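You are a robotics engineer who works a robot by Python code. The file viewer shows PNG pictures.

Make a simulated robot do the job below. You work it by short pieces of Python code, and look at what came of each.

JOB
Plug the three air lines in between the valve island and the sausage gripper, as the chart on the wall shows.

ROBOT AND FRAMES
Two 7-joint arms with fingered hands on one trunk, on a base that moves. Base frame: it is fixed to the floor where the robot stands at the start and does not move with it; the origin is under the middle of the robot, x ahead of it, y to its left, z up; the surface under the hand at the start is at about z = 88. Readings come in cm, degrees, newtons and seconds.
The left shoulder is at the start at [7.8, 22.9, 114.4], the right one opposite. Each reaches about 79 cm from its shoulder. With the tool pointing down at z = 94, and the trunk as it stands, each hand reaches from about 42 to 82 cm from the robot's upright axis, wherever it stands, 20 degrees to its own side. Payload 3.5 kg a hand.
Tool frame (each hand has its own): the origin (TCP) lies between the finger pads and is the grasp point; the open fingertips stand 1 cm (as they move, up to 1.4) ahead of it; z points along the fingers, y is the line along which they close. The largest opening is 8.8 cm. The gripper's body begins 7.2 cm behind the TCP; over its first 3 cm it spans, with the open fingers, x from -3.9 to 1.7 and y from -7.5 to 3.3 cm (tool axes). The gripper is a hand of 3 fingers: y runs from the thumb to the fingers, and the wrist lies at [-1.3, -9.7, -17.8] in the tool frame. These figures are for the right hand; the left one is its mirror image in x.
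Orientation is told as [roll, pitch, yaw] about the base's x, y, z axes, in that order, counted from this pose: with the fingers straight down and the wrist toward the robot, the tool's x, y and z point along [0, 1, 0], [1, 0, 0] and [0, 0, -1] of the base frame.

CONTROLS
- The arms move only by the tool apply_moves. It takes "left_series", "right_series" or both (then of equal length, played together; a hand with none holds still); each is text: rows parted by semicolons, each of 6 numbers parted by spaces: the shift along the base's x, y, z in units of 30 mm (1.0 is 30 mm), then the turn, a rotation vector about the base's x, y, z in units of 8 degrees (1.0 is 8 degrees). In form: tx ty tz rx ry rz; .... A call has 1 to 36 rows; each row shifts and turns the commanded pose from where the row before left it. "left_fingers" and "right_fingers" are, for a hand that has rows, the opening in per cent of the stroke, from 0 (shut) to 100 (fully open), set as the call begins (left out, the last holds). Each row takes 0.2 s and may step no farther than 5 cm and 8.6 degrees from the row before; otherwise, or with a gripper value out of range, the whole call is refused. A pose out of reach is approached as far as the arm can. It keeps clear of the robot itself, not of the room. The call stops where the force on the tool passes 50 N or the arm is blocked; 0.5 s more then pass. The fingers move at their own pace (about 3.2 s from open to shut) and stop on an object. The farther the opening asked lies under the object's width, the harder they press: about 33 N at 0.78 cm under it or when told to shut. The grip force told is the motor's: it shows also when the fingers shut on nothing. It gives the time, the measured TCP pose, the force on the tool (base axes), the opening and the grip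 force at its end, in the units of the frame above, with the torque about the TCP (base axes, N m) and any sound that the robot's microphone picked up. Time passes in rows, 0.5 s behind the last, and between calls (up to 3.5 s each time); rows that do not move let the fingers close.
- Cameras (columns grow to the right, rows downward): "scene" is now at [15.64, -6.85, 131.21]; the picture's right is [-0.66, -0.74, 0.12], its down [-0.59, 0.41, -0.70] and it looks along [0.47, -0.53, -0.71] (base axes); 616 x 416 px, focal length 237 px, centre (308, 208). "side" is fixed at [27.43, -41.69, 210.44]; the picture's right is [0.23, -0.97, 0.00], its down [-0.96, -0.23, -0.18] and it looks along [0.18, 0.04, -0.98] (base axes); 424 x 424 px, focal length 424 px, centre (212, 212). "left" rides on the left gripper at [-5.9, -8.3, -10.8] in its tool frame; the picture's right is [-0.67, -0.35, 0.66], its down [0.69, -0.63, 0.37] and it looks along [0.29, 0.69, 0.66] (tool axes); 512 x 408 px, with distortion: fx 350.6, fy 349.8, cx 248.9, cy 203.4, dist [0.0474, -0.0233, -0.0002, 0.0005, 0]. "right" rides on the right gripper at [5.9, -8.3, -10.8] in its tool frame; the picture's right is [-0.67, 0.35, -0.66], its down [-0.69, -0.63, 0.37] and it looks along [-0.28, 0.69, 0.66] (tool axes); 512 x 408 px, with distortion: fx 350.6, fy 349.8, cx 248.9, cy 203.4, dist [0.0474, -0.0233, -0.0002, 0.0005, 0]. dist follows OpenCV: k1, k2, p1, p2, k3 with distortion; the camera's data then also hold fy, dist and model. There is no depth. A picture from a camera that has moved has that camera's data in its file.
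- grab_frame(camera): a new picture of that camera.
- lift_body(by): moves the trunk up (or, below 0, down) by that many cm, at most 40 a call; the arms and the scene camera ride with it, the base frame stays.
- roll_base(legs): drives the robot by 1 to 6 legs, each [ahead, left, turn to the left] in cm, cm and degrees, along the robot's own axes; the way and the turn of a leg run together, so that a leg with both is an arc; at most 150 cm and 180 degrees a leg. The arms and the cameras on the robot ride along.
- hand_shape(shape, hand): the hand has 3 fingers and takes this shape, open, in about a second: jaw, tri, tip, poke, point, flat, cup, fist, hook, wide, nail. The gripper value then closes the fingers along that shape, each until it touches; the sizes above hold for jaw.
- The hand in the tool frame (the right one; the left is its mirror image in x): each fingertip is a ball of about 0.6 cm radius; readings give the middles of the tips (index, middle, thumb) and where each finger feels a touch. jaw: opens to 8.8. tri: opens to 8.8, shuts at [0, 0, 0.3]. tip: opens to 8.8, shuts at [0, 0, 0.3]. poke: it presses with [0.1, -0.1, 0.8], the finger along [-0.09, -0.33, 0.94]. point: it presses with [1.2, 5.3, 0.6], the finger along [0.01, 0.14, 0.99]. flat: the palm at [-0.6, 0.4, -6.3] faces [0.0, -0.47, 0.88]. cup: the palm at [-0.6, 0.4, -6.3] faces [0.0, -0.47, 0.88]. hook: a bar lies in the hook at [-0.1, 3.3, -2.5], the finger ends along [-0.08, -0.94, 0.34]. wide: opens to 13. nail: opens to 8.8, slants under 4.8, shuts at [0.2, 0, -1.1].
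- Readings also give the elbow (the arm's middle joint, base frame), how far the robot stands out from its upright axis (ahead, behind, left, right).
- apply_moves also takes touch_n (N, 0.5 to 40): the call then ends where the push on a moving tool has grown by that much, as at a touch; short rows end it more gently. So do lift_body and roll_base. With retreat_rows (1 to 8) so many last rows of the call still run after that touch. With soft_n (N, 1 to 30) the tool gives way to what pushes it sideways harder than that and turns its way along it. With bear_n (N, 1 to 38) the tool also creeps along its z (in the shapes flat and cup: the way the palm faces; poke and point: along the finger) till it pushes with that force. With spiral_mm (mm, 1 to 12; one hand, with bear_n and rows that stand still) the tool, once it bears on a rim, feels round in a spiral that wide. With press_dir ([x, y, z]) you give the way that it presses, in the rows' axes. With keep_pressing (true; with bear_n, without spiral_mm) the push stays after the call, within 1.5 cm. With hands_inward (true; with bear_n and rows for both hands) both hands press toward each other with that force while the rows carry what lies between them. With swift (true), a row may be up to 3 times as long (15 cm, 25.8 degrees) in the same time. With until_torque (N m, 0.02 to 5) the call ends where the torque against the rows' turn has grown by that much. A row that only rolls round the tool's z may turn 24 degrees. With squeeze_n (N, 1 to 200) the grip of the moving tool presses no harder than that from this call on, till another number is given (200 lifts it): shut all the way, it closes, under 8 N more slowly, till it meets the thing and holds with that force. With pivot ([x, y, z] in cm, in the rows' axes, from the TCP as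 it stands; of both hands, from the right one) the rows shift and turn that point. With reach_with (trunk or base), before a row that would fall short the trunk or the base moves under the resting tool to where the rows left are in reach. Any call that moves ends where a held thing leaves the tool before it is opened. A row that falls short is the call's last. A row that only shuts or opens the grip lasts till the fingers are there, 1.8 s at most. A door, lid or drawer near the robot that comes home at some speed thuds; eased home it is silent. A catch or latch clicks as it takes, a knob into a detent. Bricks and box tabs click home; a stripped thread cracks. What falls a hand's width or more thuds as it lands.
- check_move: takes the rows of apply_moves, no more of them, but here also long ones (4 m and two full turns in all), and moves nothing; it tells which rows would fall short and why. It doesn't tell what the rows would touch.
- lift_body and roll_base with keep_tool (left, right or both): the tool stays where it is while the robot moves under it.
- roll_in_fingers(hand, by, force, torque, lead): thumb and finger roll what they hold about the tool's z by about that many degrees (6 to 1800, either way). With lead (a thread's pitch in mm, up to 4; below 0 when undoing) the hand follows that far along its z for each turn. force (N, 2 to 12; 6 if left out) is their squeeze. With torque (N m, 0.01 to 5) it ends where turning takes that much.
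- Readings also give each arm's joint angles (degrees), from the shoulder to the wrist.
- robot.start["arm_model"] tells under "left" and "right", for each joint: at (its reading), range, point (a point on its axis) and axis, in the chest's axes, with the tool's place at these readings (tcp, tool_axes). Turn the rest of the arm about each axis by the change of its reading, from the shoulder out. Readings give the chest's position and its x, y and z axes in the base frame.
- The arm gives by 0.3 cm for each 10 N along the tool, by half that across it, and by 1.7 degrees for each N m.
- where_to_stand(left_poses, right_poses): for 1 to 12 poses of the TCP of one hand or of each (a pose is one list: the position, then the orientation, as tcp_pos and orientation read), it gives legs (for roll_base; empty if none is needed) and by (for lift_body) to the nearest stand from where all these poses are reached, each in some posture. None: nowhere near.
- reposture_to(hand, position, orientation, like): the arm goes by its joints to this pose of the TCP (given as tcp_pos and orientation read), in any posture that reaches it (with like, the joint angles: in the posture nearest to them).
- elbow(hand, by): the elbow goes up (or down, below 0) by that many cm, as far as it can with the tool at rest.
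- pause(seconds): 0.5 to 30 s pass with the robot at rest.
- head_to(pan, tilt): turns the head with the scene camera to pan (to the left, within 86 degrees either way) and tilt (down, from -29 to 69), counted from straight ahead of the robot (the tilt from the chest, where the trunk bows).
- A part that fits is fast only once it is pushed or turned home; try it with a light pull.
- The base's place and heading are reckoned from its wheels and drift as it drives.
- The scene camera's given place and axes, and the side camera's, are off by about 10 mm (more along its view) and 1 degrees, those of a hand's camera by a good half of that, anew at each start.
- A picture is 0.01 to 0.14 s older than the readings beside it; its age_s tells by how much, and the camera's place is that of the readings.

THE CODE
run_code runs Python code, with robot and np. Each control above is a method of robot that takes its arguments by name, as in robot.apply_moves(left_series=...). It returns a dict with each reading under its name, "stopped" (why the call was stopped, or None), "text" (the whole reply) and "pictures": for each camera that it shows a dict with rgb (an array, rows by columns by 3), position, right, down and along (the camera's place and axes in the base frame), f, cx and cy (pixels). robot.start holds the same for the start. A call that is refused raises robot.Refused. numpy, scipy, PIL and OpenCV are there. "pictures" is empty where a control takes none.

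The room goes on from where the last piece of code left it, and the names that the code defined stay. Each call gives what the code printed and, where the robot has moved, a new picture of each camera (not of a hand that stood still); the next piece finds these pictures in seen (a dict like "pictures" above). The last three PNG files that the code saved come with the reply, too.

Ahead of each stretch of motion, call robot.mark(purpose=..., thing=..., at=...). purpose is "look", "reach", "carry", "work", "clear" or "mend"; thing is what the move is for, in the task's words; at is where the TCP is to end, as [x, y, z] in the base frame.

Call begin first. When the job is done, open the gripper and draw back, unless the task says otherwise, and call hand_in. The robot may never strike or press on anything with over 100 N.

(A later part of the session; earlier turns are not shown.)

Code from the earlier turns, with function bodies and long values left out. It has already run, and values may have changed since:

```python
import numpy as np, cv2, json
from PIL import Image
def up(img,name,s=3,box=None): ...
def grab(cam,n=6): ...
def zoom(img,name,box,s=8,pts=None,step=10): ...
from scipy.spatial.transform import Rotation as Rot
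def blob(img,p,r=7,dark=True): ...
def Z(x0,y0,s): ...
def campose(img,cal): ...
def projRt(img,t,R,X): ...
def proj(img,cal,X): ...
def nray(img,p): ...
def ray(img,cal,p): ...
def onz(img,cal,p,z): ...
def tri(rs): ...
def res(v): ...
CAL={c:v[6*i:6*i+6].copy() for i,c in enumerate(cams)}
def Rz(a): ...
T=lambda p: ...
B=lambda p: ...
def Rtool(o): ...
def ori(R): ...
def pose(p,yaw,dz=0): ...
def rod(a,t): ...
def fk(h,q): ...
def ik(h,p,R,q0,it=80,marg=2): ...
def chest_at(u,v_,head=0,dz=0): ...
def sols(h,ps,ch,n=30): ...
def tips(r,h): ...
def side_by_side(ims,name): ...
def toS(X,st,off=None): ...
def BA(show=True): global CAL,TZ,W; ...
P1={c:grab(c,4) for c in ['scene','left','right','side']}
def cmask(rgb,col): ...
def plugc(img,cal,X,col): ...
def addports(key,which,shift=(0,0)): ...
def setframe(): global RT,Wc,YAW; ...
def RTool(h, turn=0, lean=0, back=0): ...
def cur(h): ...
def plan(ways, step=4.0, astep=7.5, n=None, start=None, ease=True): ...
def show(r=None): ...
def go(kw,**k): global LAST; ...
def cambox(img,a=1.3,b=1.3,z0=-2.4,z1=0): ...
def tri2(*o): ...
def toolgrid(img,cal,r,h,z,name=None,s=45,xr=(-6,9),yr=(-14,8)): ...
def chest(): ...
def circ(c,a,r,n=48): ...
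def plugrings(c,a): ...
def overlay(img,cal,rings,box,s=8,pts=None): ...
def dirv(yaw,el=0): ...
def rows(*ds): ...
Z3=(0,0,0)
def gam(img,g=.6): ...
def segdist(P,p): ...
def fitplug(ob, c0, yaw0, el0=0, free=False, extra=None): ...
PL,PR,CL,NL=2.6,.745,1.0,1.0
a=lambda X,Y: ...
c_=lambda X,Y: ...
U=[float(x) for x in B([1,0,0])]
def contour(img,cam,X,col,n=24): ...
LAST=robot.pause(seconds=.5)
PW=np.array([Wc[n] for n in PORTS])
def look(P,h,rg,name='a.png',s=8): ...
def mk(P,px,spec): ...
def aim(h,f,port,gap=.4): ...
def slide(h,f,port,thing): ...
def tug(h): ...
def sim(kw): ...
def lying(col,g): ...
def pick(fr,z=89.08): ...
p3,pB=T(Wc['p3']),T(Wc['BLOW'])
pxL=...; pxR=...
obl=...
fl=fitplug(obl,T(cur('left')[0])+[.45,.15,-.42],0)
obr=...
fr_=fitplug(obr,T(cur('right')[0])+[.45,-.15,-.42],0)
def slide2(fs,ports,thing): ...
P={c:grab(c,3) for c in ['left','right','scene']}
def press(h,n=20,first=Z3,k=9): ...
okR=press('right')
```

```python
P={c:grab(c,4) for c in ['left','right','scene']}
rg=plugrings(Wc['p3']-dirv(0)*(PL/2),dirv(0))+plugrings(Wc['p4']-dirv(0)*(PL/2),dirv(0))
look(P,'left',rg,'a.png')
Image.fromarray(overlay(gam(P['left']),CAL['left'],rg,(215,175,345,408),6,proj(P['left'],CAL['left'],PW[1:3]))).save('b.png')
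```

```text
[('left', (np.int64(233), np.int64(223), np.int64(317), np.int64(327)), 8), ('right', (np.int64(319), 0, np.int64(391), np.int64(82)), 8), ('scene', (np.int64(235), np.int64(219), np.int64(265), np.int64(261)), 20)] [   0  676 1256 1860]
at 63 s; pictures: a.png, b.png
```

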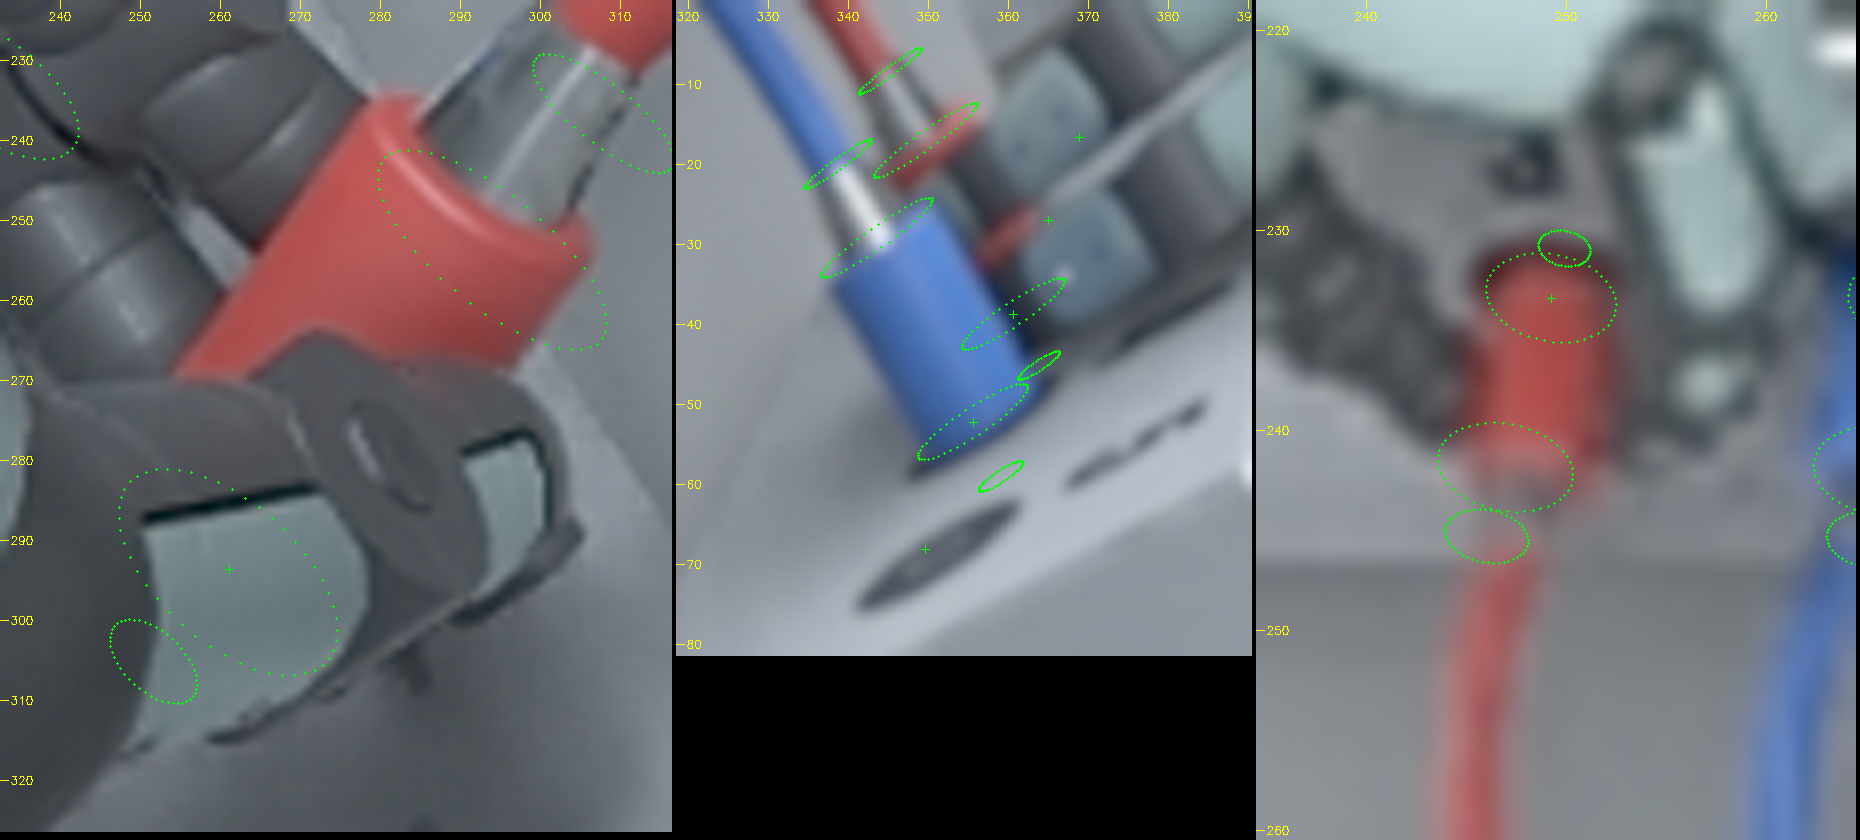

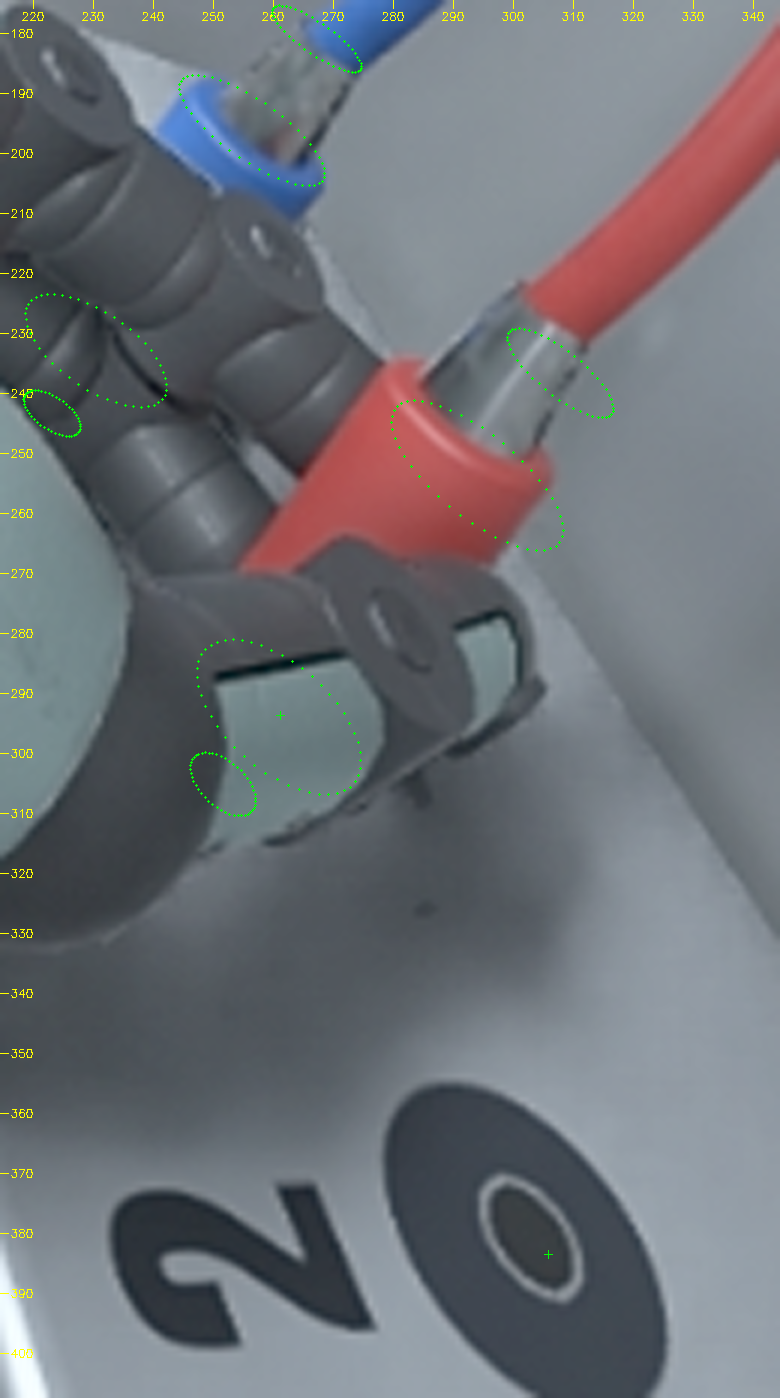

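```python
pxL=look(P,'left',rg,'a.png')
obl=mk(P,pxL,[('left','hull',[(175,372),(255,250),(350,120),(375,95),(405,92),(585,218),(597,245),(565,300),(515,368)],.7),('left','rear',[(385,160),(440,222),(520,265)],1.5),('left','collar',[(607,35)],1.),
('right','collar',[(890-5,72-6)],1.),('scene','hull',[(1550,262),(1478,370),(1615,370)],.5),('scene','collar',[(1522,545)],.7)])
fl=fitplug(obl,p3-[1.4,0,0],4)
a=T(dirv(*fl[3:5]));print('front',fl[:3]+a*1.3,'tip',fl[:3]+a*2.3,p3);p,R=cur('left');print('tool',R.T@(B(fl[:3])-p),[T(x) for x in tips(LAST,'left')],[T(x) for x in tips(LAST,'right')])
look(P,'left',plugrings(B(fl[:3]),dirv(*fl[3:5])),'a.png');
```

```text
[('left', (np.int64(233), np.int64(223), np.int64(317), np.int64(327)), 8), ('right', (np.int64(319), 0, np.int64(391), np.int64(82)), 8), ('scene', (np.int64(235), np.int64(219), np.int64(265), np.int64(261)), 20)] [   0  676 1256 1860]
fit [64.28 -6.31 92.83  2.68  0.85] sd [0.03 0.04 0.05 1.31 1.37] res [ 0.7 -0.7 -0.8  0.1  0.3 -0.2 -0.1  0.5 -0.1 -0.5 -0.9 -0.4 -2.   0.5 -0.4 -0.6 -0.  -0.2  0.1 -0.6  0.3]
front [65.58 -6.25 92.85] tip [66.57 -6.2  92.87] [65.79 -6.07 92.75]
tool [-0.33 -0.12  0.52] [array([63.9 , -7.48, 92.98]), array([65.22, -7.22, 93.31]), array([64.11, -5.22, 93.14])] [array([ 63.61, -40.38,  93.05]), array([ 65.23, -40.36,  93.37]), array([ 64.15, -42.46,  93.26])]
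[('left', (np.int64(233), np.int64(213), np.int64(317), np.int64(317)), 8), ('right', (np.int64(319), 0, np.int64(391), np.int64(77)), 8), ('scene', (np.int64(235), np.int64(219), np.int64(265), np.int64(261)), 20)] [   0  676 1256 1860]
at 63 s; pictures: a.png
```

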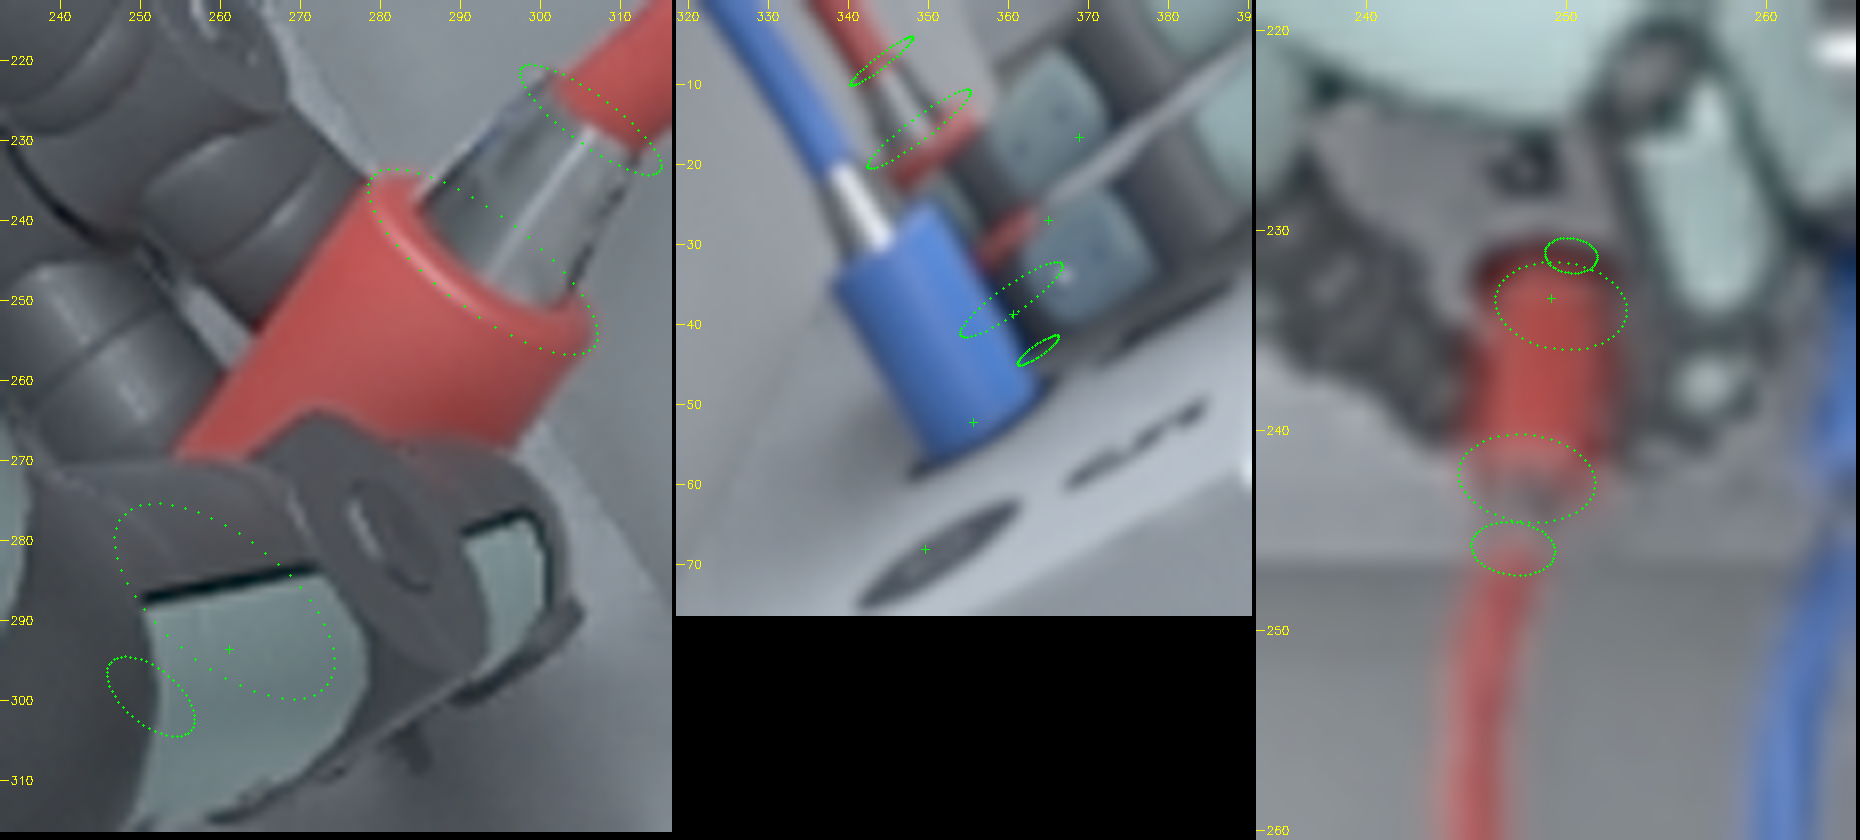

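```python
go({'left_series':rows((0,0,-.08,0,0,-1.),(0,0,0,0,0,-1.),*[Z3]*8)},bear_n=24,press_dir=U,left_fingers=0,squeeze_n=32)
P={c:grab(c,4) for c in ['left','right','scene']}
look(P,'left',rg,'a.png');
```

```text
t 65.3 stopped: None {'left_mean force': [-25.97, 4.83, 1.7], 'left_touch': [[-0.49, 0.7, 0.34], [1.33, 0.51, 0.59], [-0.25, -0.95, 0.22]], 'right_mean force': [-4.35, 3.25, -1.95], 'right_touch': [[0.86, 0.75, 0.39], [-0.92, 0.74, 0.36], [0.1, -0.8, 0.3]], "left joints allow a turn about the tool's z of": [90.0, -30.0]}
left [64.19 -6.54 93.35] [  9.4   -0.2  -94.67] F [-23.38  -3.86   3.3 ] M [-0.    0.13 -0.33] w 0.55 g 31.7 q [ 91.  62. -80.  91. 138. -61. -45.] tips [[-0.59, 0.87, 0.28], [1.03, 0.68, 0.21], [-0.41, -1.16, 0.15]]
right [ 64.21 -41.38  93.53] [-8.2  -0.3  88.33] F [-4.94  1.62 -0.5 ] M [-0.01 -0.04  0.  ] w 0.57 g 20.1 q [  56.   55.  -24.   90.  125. -101.  -24.] tips [[0.78, 0.92, 0.45], [-0.96, 0.98, 0.38], [0.01, -1.08, 0.29]]
[('left', (np.int64(233), np.int64(228), np.int64(317), np.int64(332)), 8), ('right', (np.int64(319), 0, np.int64(391), np.int64(82)), 8), ('scene', (np.int64(235), np.int64(214), np.int64(265), np.int64(256)), 20)] [   0  676 1256 1860]
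at 65 s; pictures: scene, left, side, a.png
```

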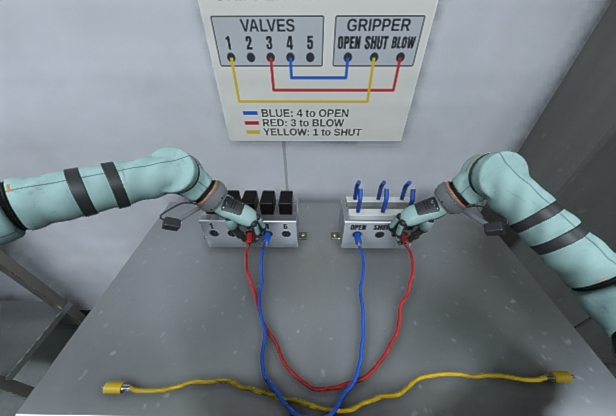

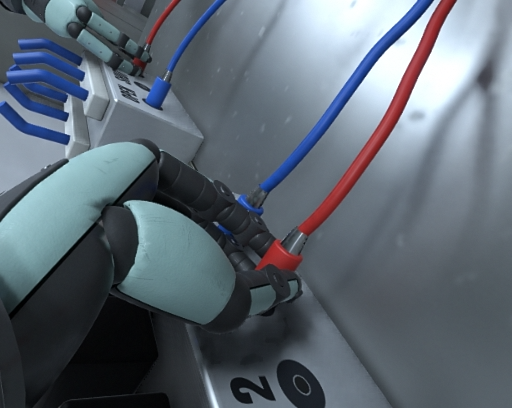

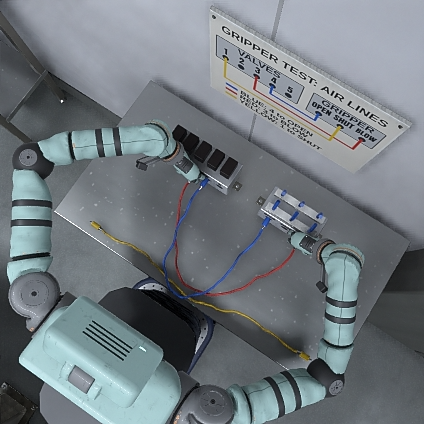

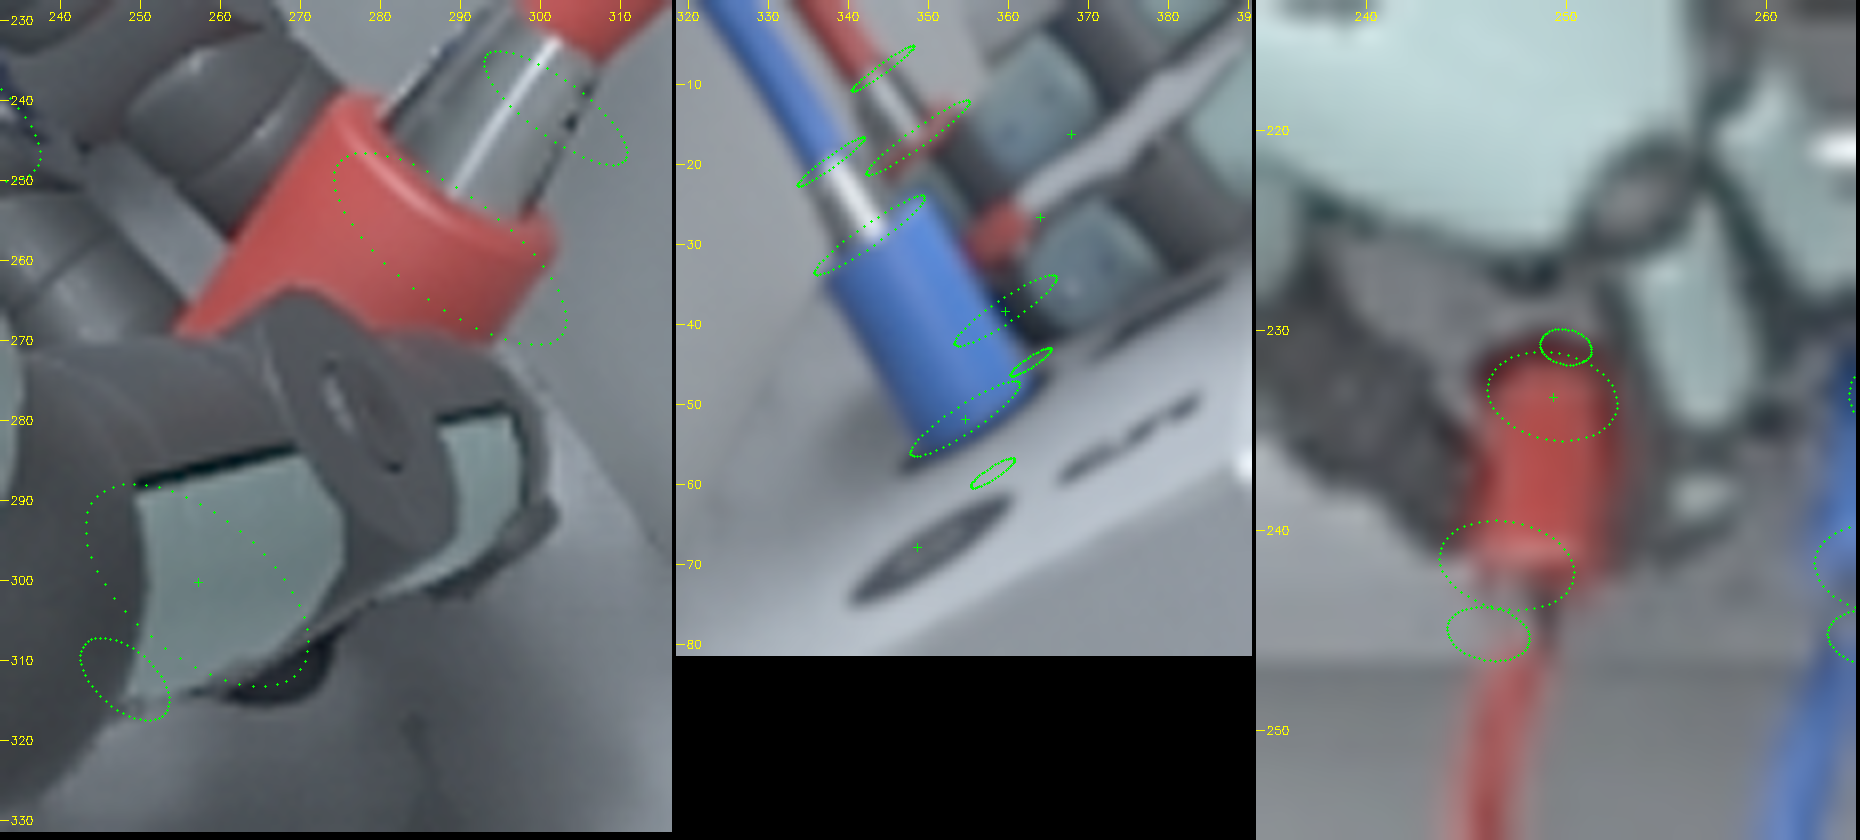

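```python
robot.mark(purpose='mend',thing='red plug not yet home in port 3',at=[float(x) for x in B([63.8,-6.3,93.25])])
go(dict(left_series=rows(*[(-.28,.05,-.01,0,0,1.)]*4,Z3,Z3),right_series=rows(*[(-.19,0,0)]*4,Z3,Z3)))
print(T(LAST['left_mean force']),T(LAST['right_mean force']))
P={c:grab(c,4) for c in ['left','right','scene']}
pxL=look(P,'left',rg,'a.png');
```

```text
t 67.0 stopped: None {'left_mean force': [-4.24, -5.15, 5.38], 'left_touch': [[-0.48, 0.79, 0.28], [1.27, 0.76, 0.34], [-0.16, -0.85, 0.18]], 'right_mean force': [6.33, -0.91, 1.14], 'right_touch': [[0.51, 0.61, 0.34], [-1.15, 0.78, 0.39], [-0.13, -0.78, 0.34]], "left joints allow a turn about the tool's z of": [90.0, -30.0], "right joints allow a turn about the tool's z of": [140.0, -70.0]}
left [64.03 -6.41 93.16] [ 10.1   -0.4  -90.47] F [-1.88 -5.99  6.1 ] M [ 0.01 -0.07 -0.32] w 0.51 g 31.8 q [ 92.  64. -81.  96. 133. -56. -40.] tips [[-0.59, 0.87, 0.28], [1.24, 0.75, 0.33], [-0.1, -1.2, 0.2]]
right [ 64.05 -41.34  93.39] [-8.2  -0.3  88.33] F [5.13 3.76 0.5 ] M [ 0.   -0.03  0.02] w 0.8 g 19.6 q [  55.   56.  -23.   93.  125. -100.  -23.] tips [[0.56, 0.87, 0.35], [-1.0, 1.05, 0.28], [0.0, -1.26, 0.18]]
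[-2.24 -6.28  5.38] [6.26 1.29 1.14]
[('left', (np.int64(223), np.int64(233), np.int64(307), np.int64(337)), 8), ('right', (np.int64(319), 0, np.int64(391), np.int64(82)), 8), ('scene', (np.int64(230), np.int64(219), np.int64(260), np.int64(261)), 20)] [   0  676 1256 1860]
at 67 s; pictures: scene, left, side, a.png
```

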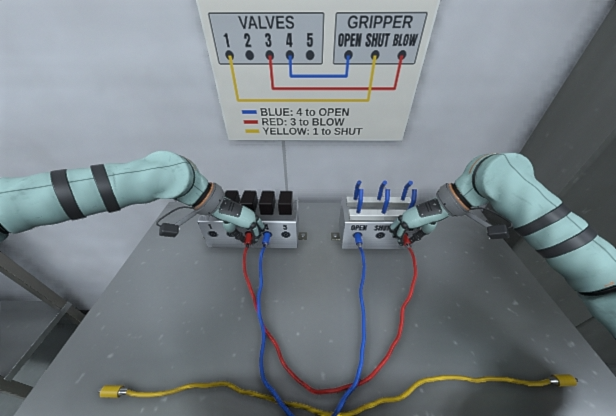

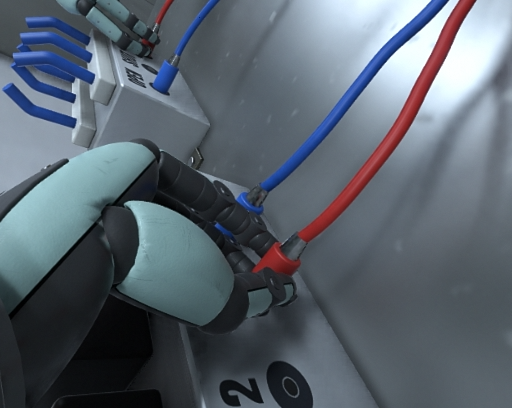

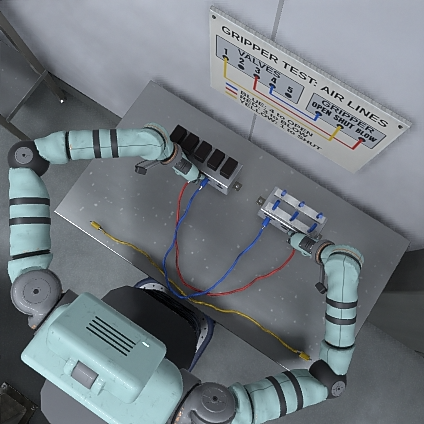

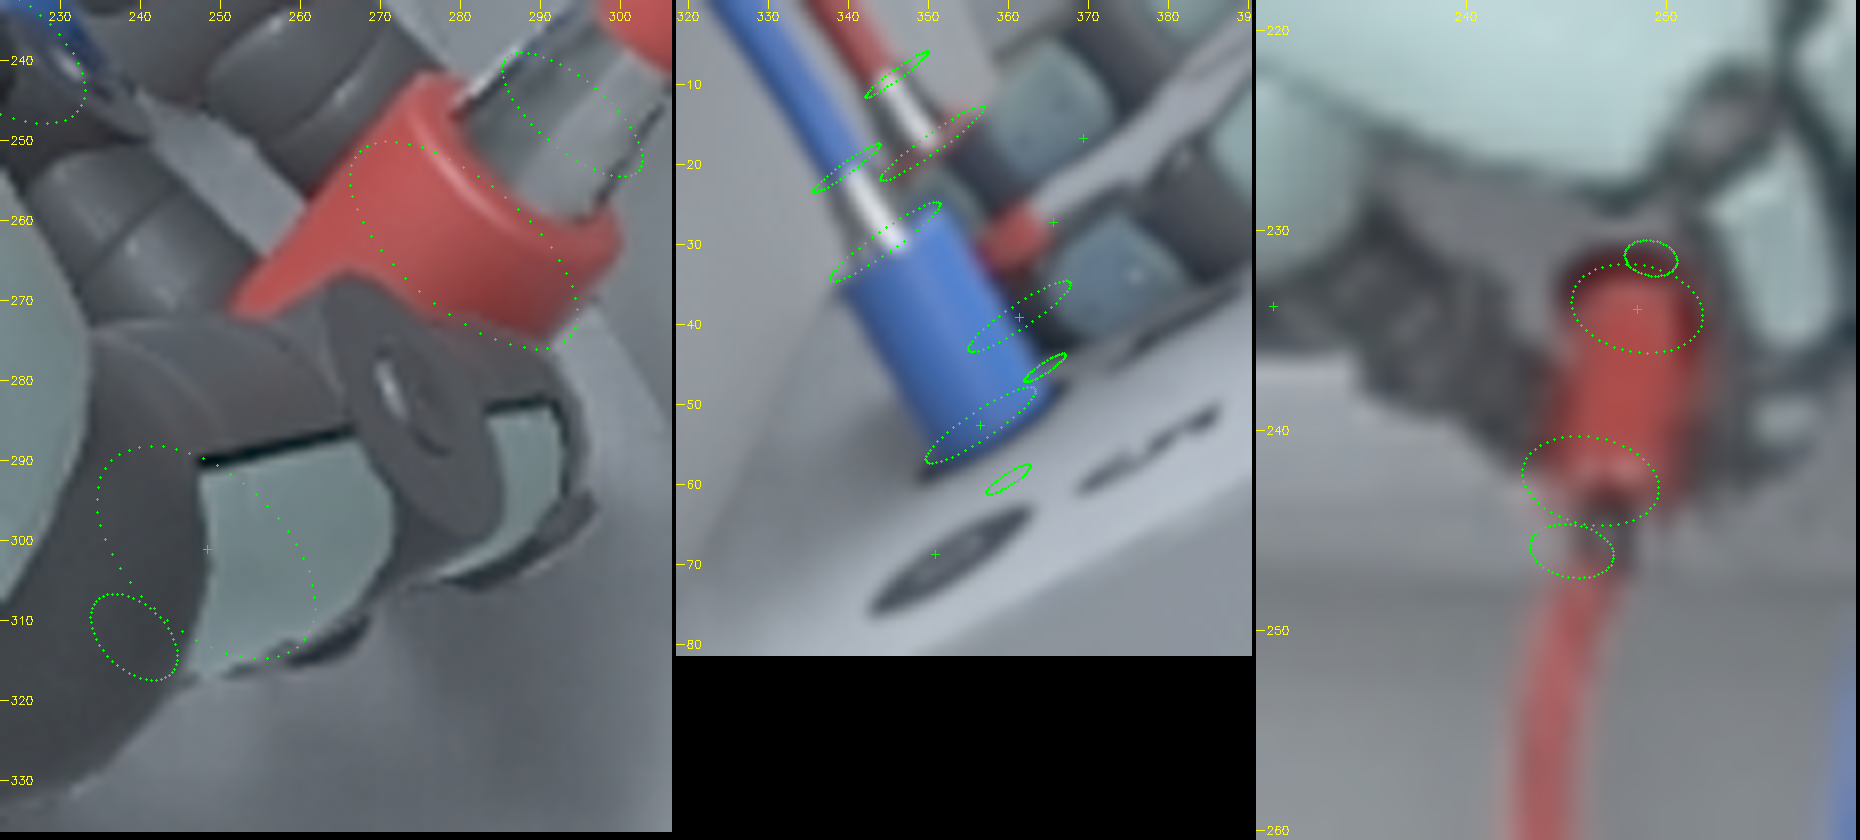

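```python
go(dict(left_series=rows((-.05,-.08,.06),(0,-.05,.04),Z3,(-.12,0,0),(-.12,0,0)),right_series=rows((.2,0,0),Z3,Z3,Z3,Z3)),left_fingers=21,right_fingers=30)
P={c:grab(c,4) for c in ['left','right','scene']}
pxL=look(P,'left',rg,'a.png');
```

```text
t 68.4 stopped: None {"left joints allow a turn about the tool's z of": [90.0, -30.0], "right joints allow a turn about the tool's z of": [140.0, -70.0]}
left [63.78 -6.18 93.19] [  9.7   -0.3  -89.87] F [-0.14 -0.79 -0.4 ] M [-0.01 -0.04 -0.01] w 2.02 g 0.2 q [ 92.  65. -81.  97. 132. -55. -39.] tips [[-0.5, 1.57, 0.4], [0.98, 1.55, 0.28], [0.0, -1.61, 0.16]]
right [ 64.1  -41.41  93.44] [-8.   -0.1  88.13] F [ 0.38 -0.18 -0.6 ] M [0.01 0.01 0.04] w 2.62 g 0.0 q [  55.   56.  -23.   92.  125. -100.  -24.] tips [[0.44, 1.86, 0.31], [-0.97, 2.1, 0.27], [-0.03, -1.98, 0.22]]
[('left', (np.int64(218), np.int64(228), np.int64(302), np.int64(332)), 8), ('right', (np.int64(319), 0, np.int64(391), np.int64(82)), 8), ('scene', (np.int64(235), np.int64(219), np.int64(265), np.int64(261)), 20)] [   0  676 1256 1860]
at 68 s; pictures: scene, right, left, side, a.png
```

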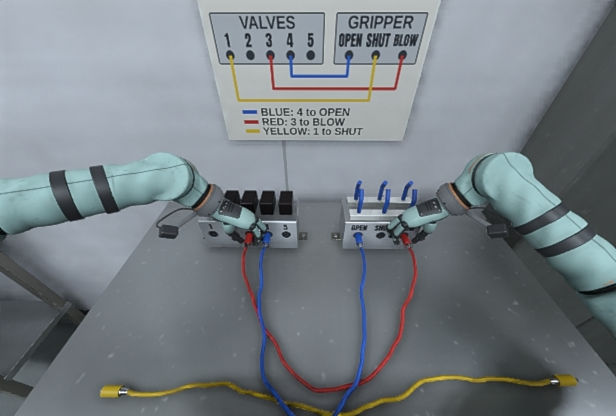

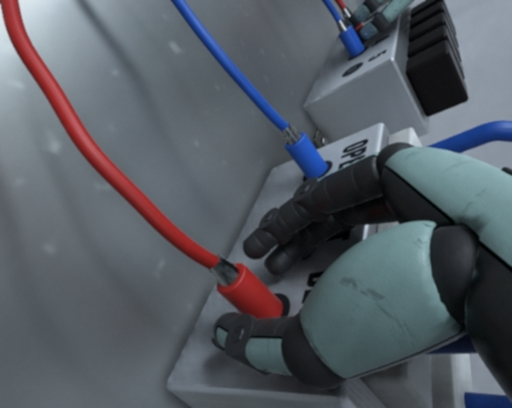

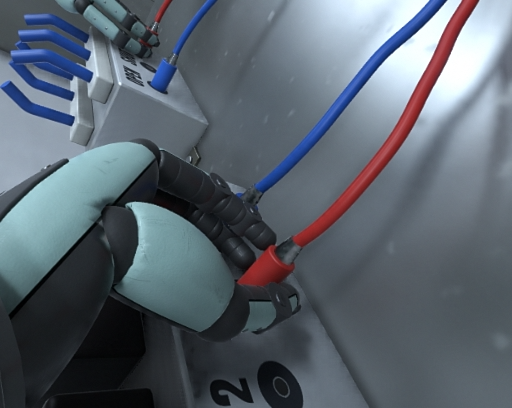

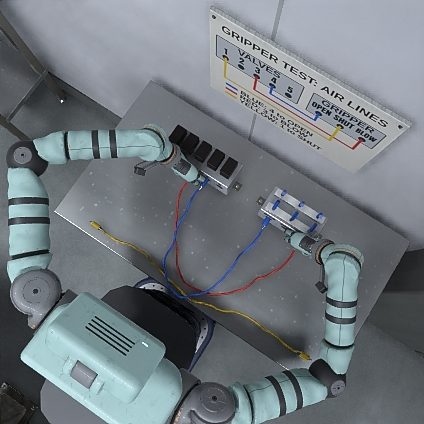

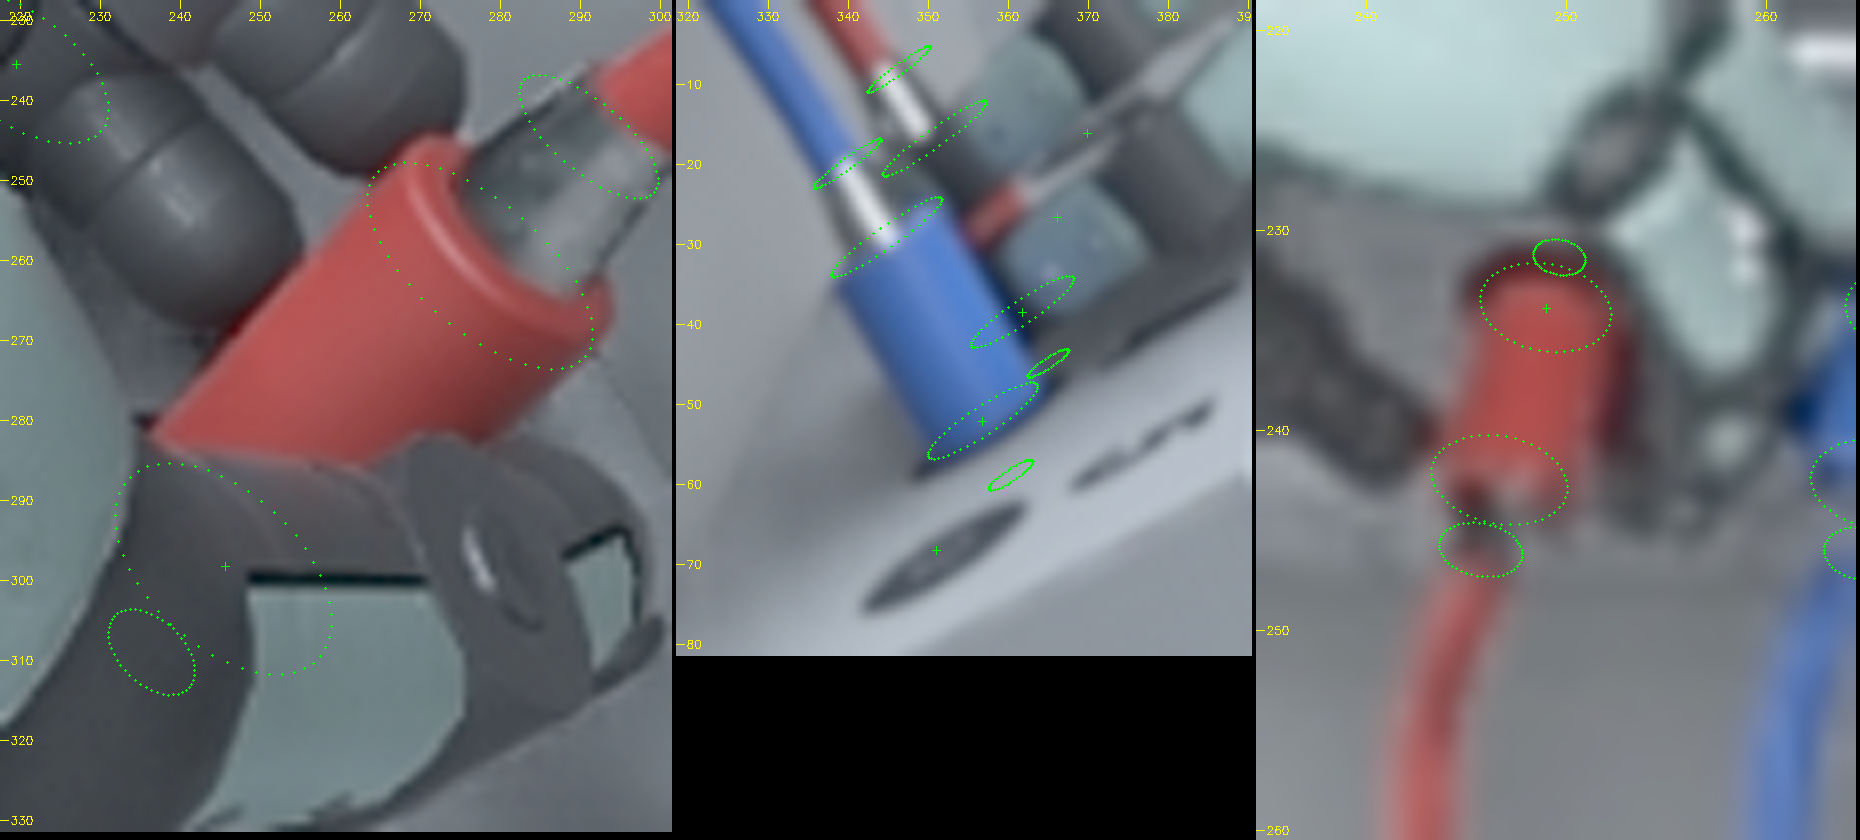

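```python
go(dict(left_series=rows((-.08,0,-.15),*[Z3]*4)),left_fingers=0,squeeze_n=30)
robot.mark(purpose='work',thing='red air line into port 3',at=[float(x) for x in B([64.1,-6.2,93.05])])
if LAST['left_gripper_force']>20 and LAST['left_width']>.3: okL=press('left',k=7);print(okL)
P={c:grab(c,4) for c in ['left','right','scene']}
pxL=look(P,'left',rg,'a.png');
```

```text
t 69.8 stopped: None {'left_mean force': [-0.11, -0.71, 0.43], 'left_touch': [[-0.5, 0.62, 0.18], [1.09, 0.64, 0.17], [0.02, -0.85, 0.14]], 'right_mean force': [0.03, 0.24, -0.12], "left joints allow a turn about the tool's z of": [90.0, -30.0]}
left [63.79 -6.29 92.92] [  9.7   -0.3  -90.07] F [-0.7  -1.31 -0.3 ] M [-0.03 -0.   -0.02] w 0.82 g 30.5 q [ 91.  65. -81.  97. 132. -55. -39.] tips [[-0.51, 0.95, 0.31], [1.13, 0.97, 0.26], [-0.01, -1.09, 0.11]]
right [ 64.09 -41.42  93.43] [-8.   -0.1  88.13] F [-0.37 -0.45  0.1 ] M [-0.02 -0.02  0.02] w 2.55 g 0.1 q [  55.   56.  -23.   92.  125. -100.  -24.] tips [[0.44, 1.86, 0.31], [-1.01, 1.89, 0.33], [-0.03, -1.98, 0.22]]
t 71.7 stopped: None {'left_mean force': [-11.81, 2.42, 0.0], 'left_touch': [[-0.58, 0.68, 0.25], [0.85, 0.83, 0.22], [-0.21, -0.68, 0.12]], 'right_mean force': [0.14, 0.13, -0.19], "left joints allow a turn about the tool's z of": [90.0, -30.0], 'heard': 'snap'}
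left [64.35 -6.31 92.95] [  9.3   -0.1  -90.07] F [-16.87  -0.98   1.2 ] M [ 0.01  0.03 -0.14] w 0.82 g 30.1 q [ 91.  63. -81.  94. 134. -57. -40.] tips [[-0.63, 0.88, 0.36], [0.92, 1.03, 0.23], [-0.29, -1.13, 0.08]]
right [ 63.94 -41.28  93.45] [-8.1  -0.1  88.13] F [0.44 0.26 0.7 ] M [-0.01  0.01 -0.05] w 2.55 g 0.1 q [  55.   56.  -23.   92.  125. -100.  -24.] tips [[0.44, 1.86, 0.31], [-1.01, 1.89, 0.33], [-0.03, -1.98, 0.22]]
True
[('left', (np.int64(223), np.int64(223), np.int64(307), np.int64(327)), 8), ('right', (np.int64(319), 0, np.int64(391), np.int64(82)), 8), ('scene', (np.int64(235), np.int64(219), np.int64(265), np.int64(261)), 20)] [   0  676 1256 1860]
at 72 s; pictures: scene, left, side, a.png
```

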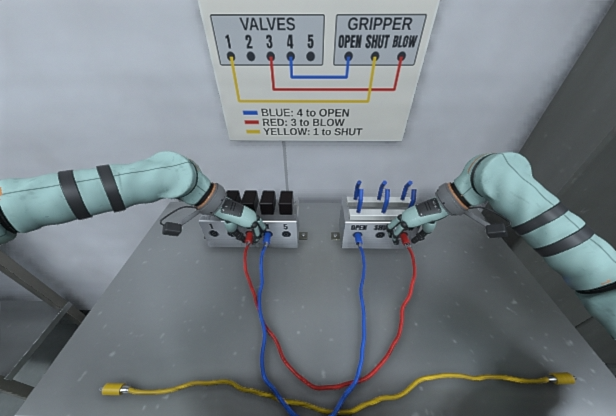

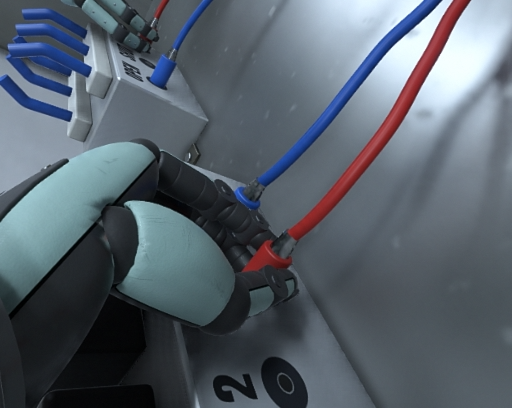

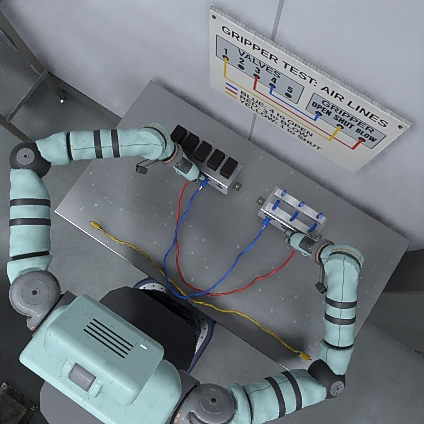

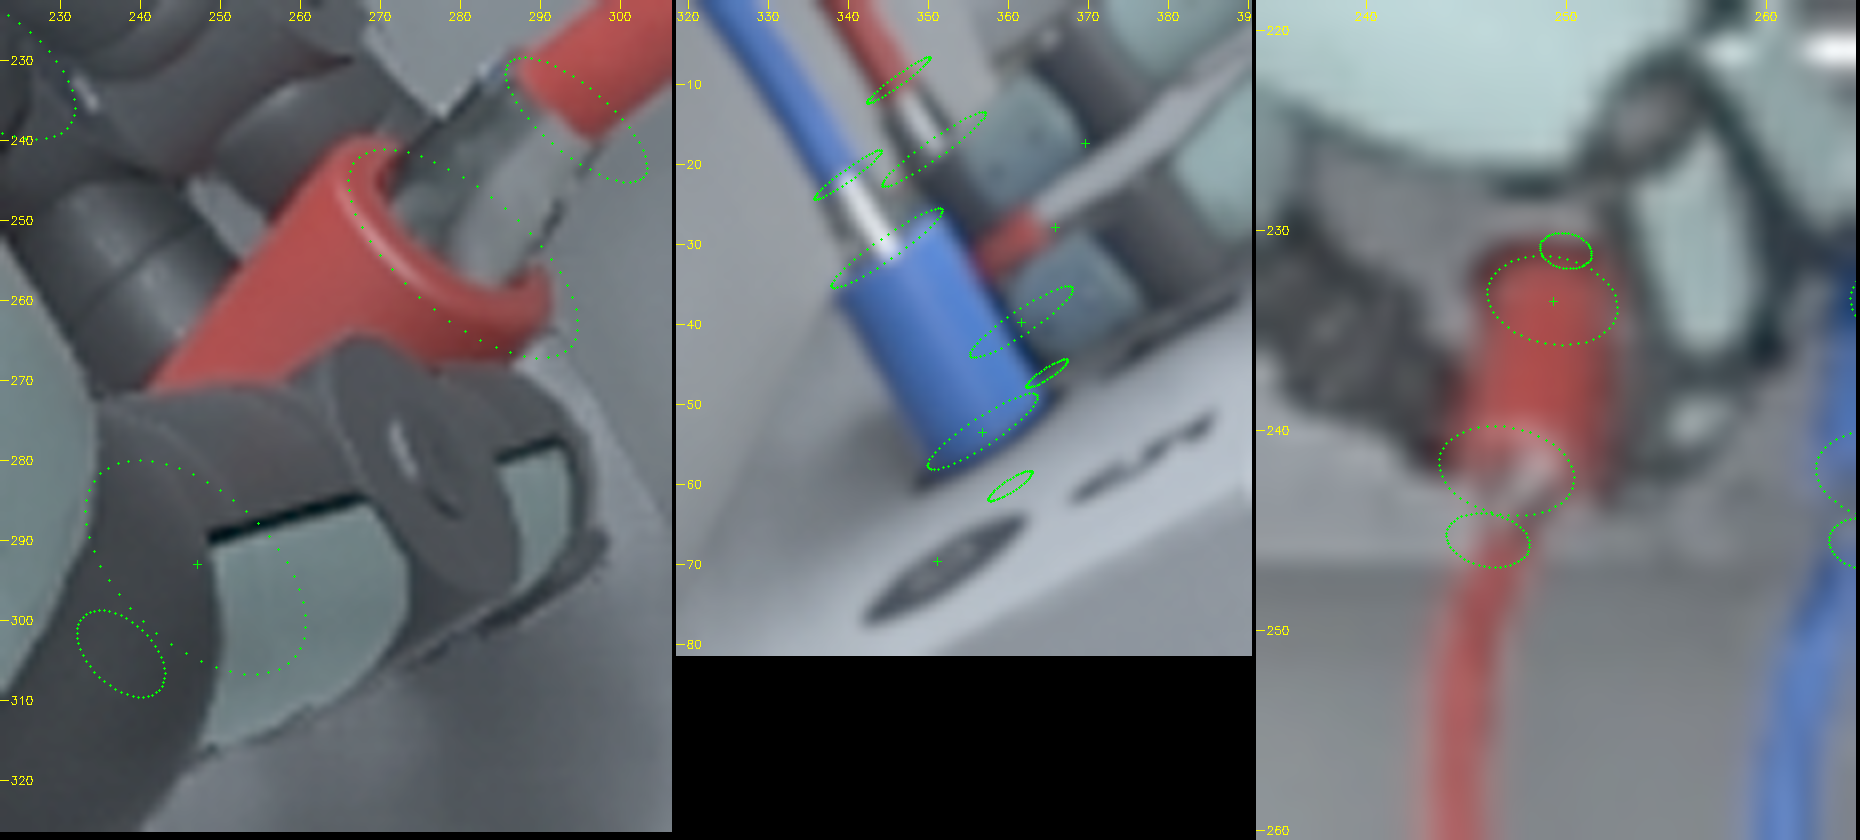

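```python
print('pull',tug('left'))
P={c:grab(c,3) for c in ['scene','side']}
Y={}
for n in('yL','yR'):
    q=plugc(P['scene'],CAL['scene'],Wc[n],n[0]);Y[n]=T(onz(P['scene'],CAL['scene'],q,88.68));print(n,Y[n],T(onz(P1['scene'],CAL['scene'],plugc(P1['scene'],CAL['scene'],Wc[n],n[0]),88.68)),T(Wc[n]))
zoom(P['side'],'a.png',(80,140,360,380),5)
p1,pS=T(Wc['p1']),T(Wc['SHUT']);print(T(list(LAST['robot x, y, heading'][:2])+[0]))
def chain(h,ways,shift):
    c,A=chest();c=c+B(shift);q=np.array(LAST[h+'_joint angles']);p,R=cur(h);p=p+B(shift);out=[]
    for pt,Q in ways:
        rv=Rot.from_matrix(Q@R.T).as_rotvec();em=0
        for s in np.linspace(0,1,13)[1:]:
            q,e=ik(h,A.T@(p+s*(B(pt)-p)-c),A.T@Rot.from_rotvec(s*rv).as_matrix()@R,q);em=max(em,e)
        p,R=B(pt),Q;out.append((np.round(q).astype(int).tolist(),round(float(em),1)))
    return out
for sh in[(-11,0,0),(-13,0,0),(-15,0,0),(-11,-4,0),(-13,-4,0)]:
    print(sh)
    print('  L',chain('left',[(Y['yL']+[0,-.45,.4],RTool('left',0,8,0)),(p1+[-1.2,0,.4],RTool('left',90,9,0))],sh))
    print('  R',chain('right',[(Y['yR']+[0,.45,.4],RTool('right',0,8,0)),(pS+[-1.2,0,.4],RTool('right',90,9,0))],sh))
```

```text
t 72.8 stopped: None {'left_mean force': [1.19, -1.96, 0.42], 'left_touch': [[-0.51, 0.78, 0.19], [1.07, 0.65, 0.29], [-0.13, -0.83, 0.08]], 'right_mean force': [-0.15, 0.19, 0.18], "left joints allow a turn about the tool's z of": [90.0, -30.0]}
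left [63.96 -6.3  92.85] [  9.5   -0.3  -89.77] F [ 2.56 -1.2   0.5 ] M [-0.02 -0.01 -0.01] w 0.81 g 29.6 q [ 91.  65. -81.  96. 132. -55. -38.] tips [[-0.43, 0.87, 0.4], [1.07, 0.99, 0.22], [-0.08, -1.01, 0.08]]
right [ 64.1  -41.43  93.43] [-8.   -0.1  88.13] F [ 0.81 -0.77 -0.4 ] M [-0.03 -0.01  0.02] w 2.55 g 0.1 q [  55.   56.  -23.   92.  125. -100.  -23.] tips [[0.44, 1.86, 0.31], [-1.01, 1.89, 0.33], [-0.03, -1.98, 0.22]]
pull 1.7844001504715892
yL [37.34  9.93 88.68] [37.24 10.21 88.68] [37.17 10.07 88.79]
yR [ 39.34 -59.84  88.68] [ 39.34 -59.87  88.68] [ 39.28 -59.65  88.9 ]
[ 10.01 -19.11   0.  ]
(-11, 0, 0)
  L [([135, 85, -145, 142, 66, -60, 104], 14.9), ([95, 50, -87, 47, 162, -79, -65], 5.2)]
  R [([-10, 80, 14, 132, 73, -79, 62], 0.0), ([76, 37, -31, 51, 119, -101, -42], 0.0)]
(-13, 0, 0)
  L [([132, 83, -145, 142, 54, -63, 116], 7.2), ([94, 42, -82, 31, 162, -88, -66], 0.0)]
  R [([-3, 81, 8, 129, 74, -79, 62], 0.0), ([82, 33, -30, 37, 118, -102, -48], 0.0)]
(-15, 0, 0)
  L [([91, 91, -97, 141, 62, -77, 105], 0.0), ([95, 29, -77, 5, 162, -101, -69], 1.4)]
  R [([5, 81, 2, 125, 74, -79, 62], 0.0), ([92, 26, -31, 13, 117, -100, -62], 0.3)]
(-11, -4, 0)
  L [([130, 100, -145, 142, 53, -60, 100], 1.2), ([92, 51, -83, 42, 162, -86, -66], 0.0)]
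  R [([0, 82, 3, 137, 72, -85, 74], 0.0), ([78, 33, -32, 51, 116, -99, -39], 0.0)]
(-13, -4, 0)
  L [([118, 99, -132, 142, 53, -64, 102], 0.0), ([92, 40, -77, 21, 162, -97, -68], 0.0)]
  R [([8, 82, -2, 133, 72, -85, 73], 0.0), ([83, 29, -30, 38, 115, -99, -46], 0.0)]
at 73 s; pictures: scene, side, a.png
```

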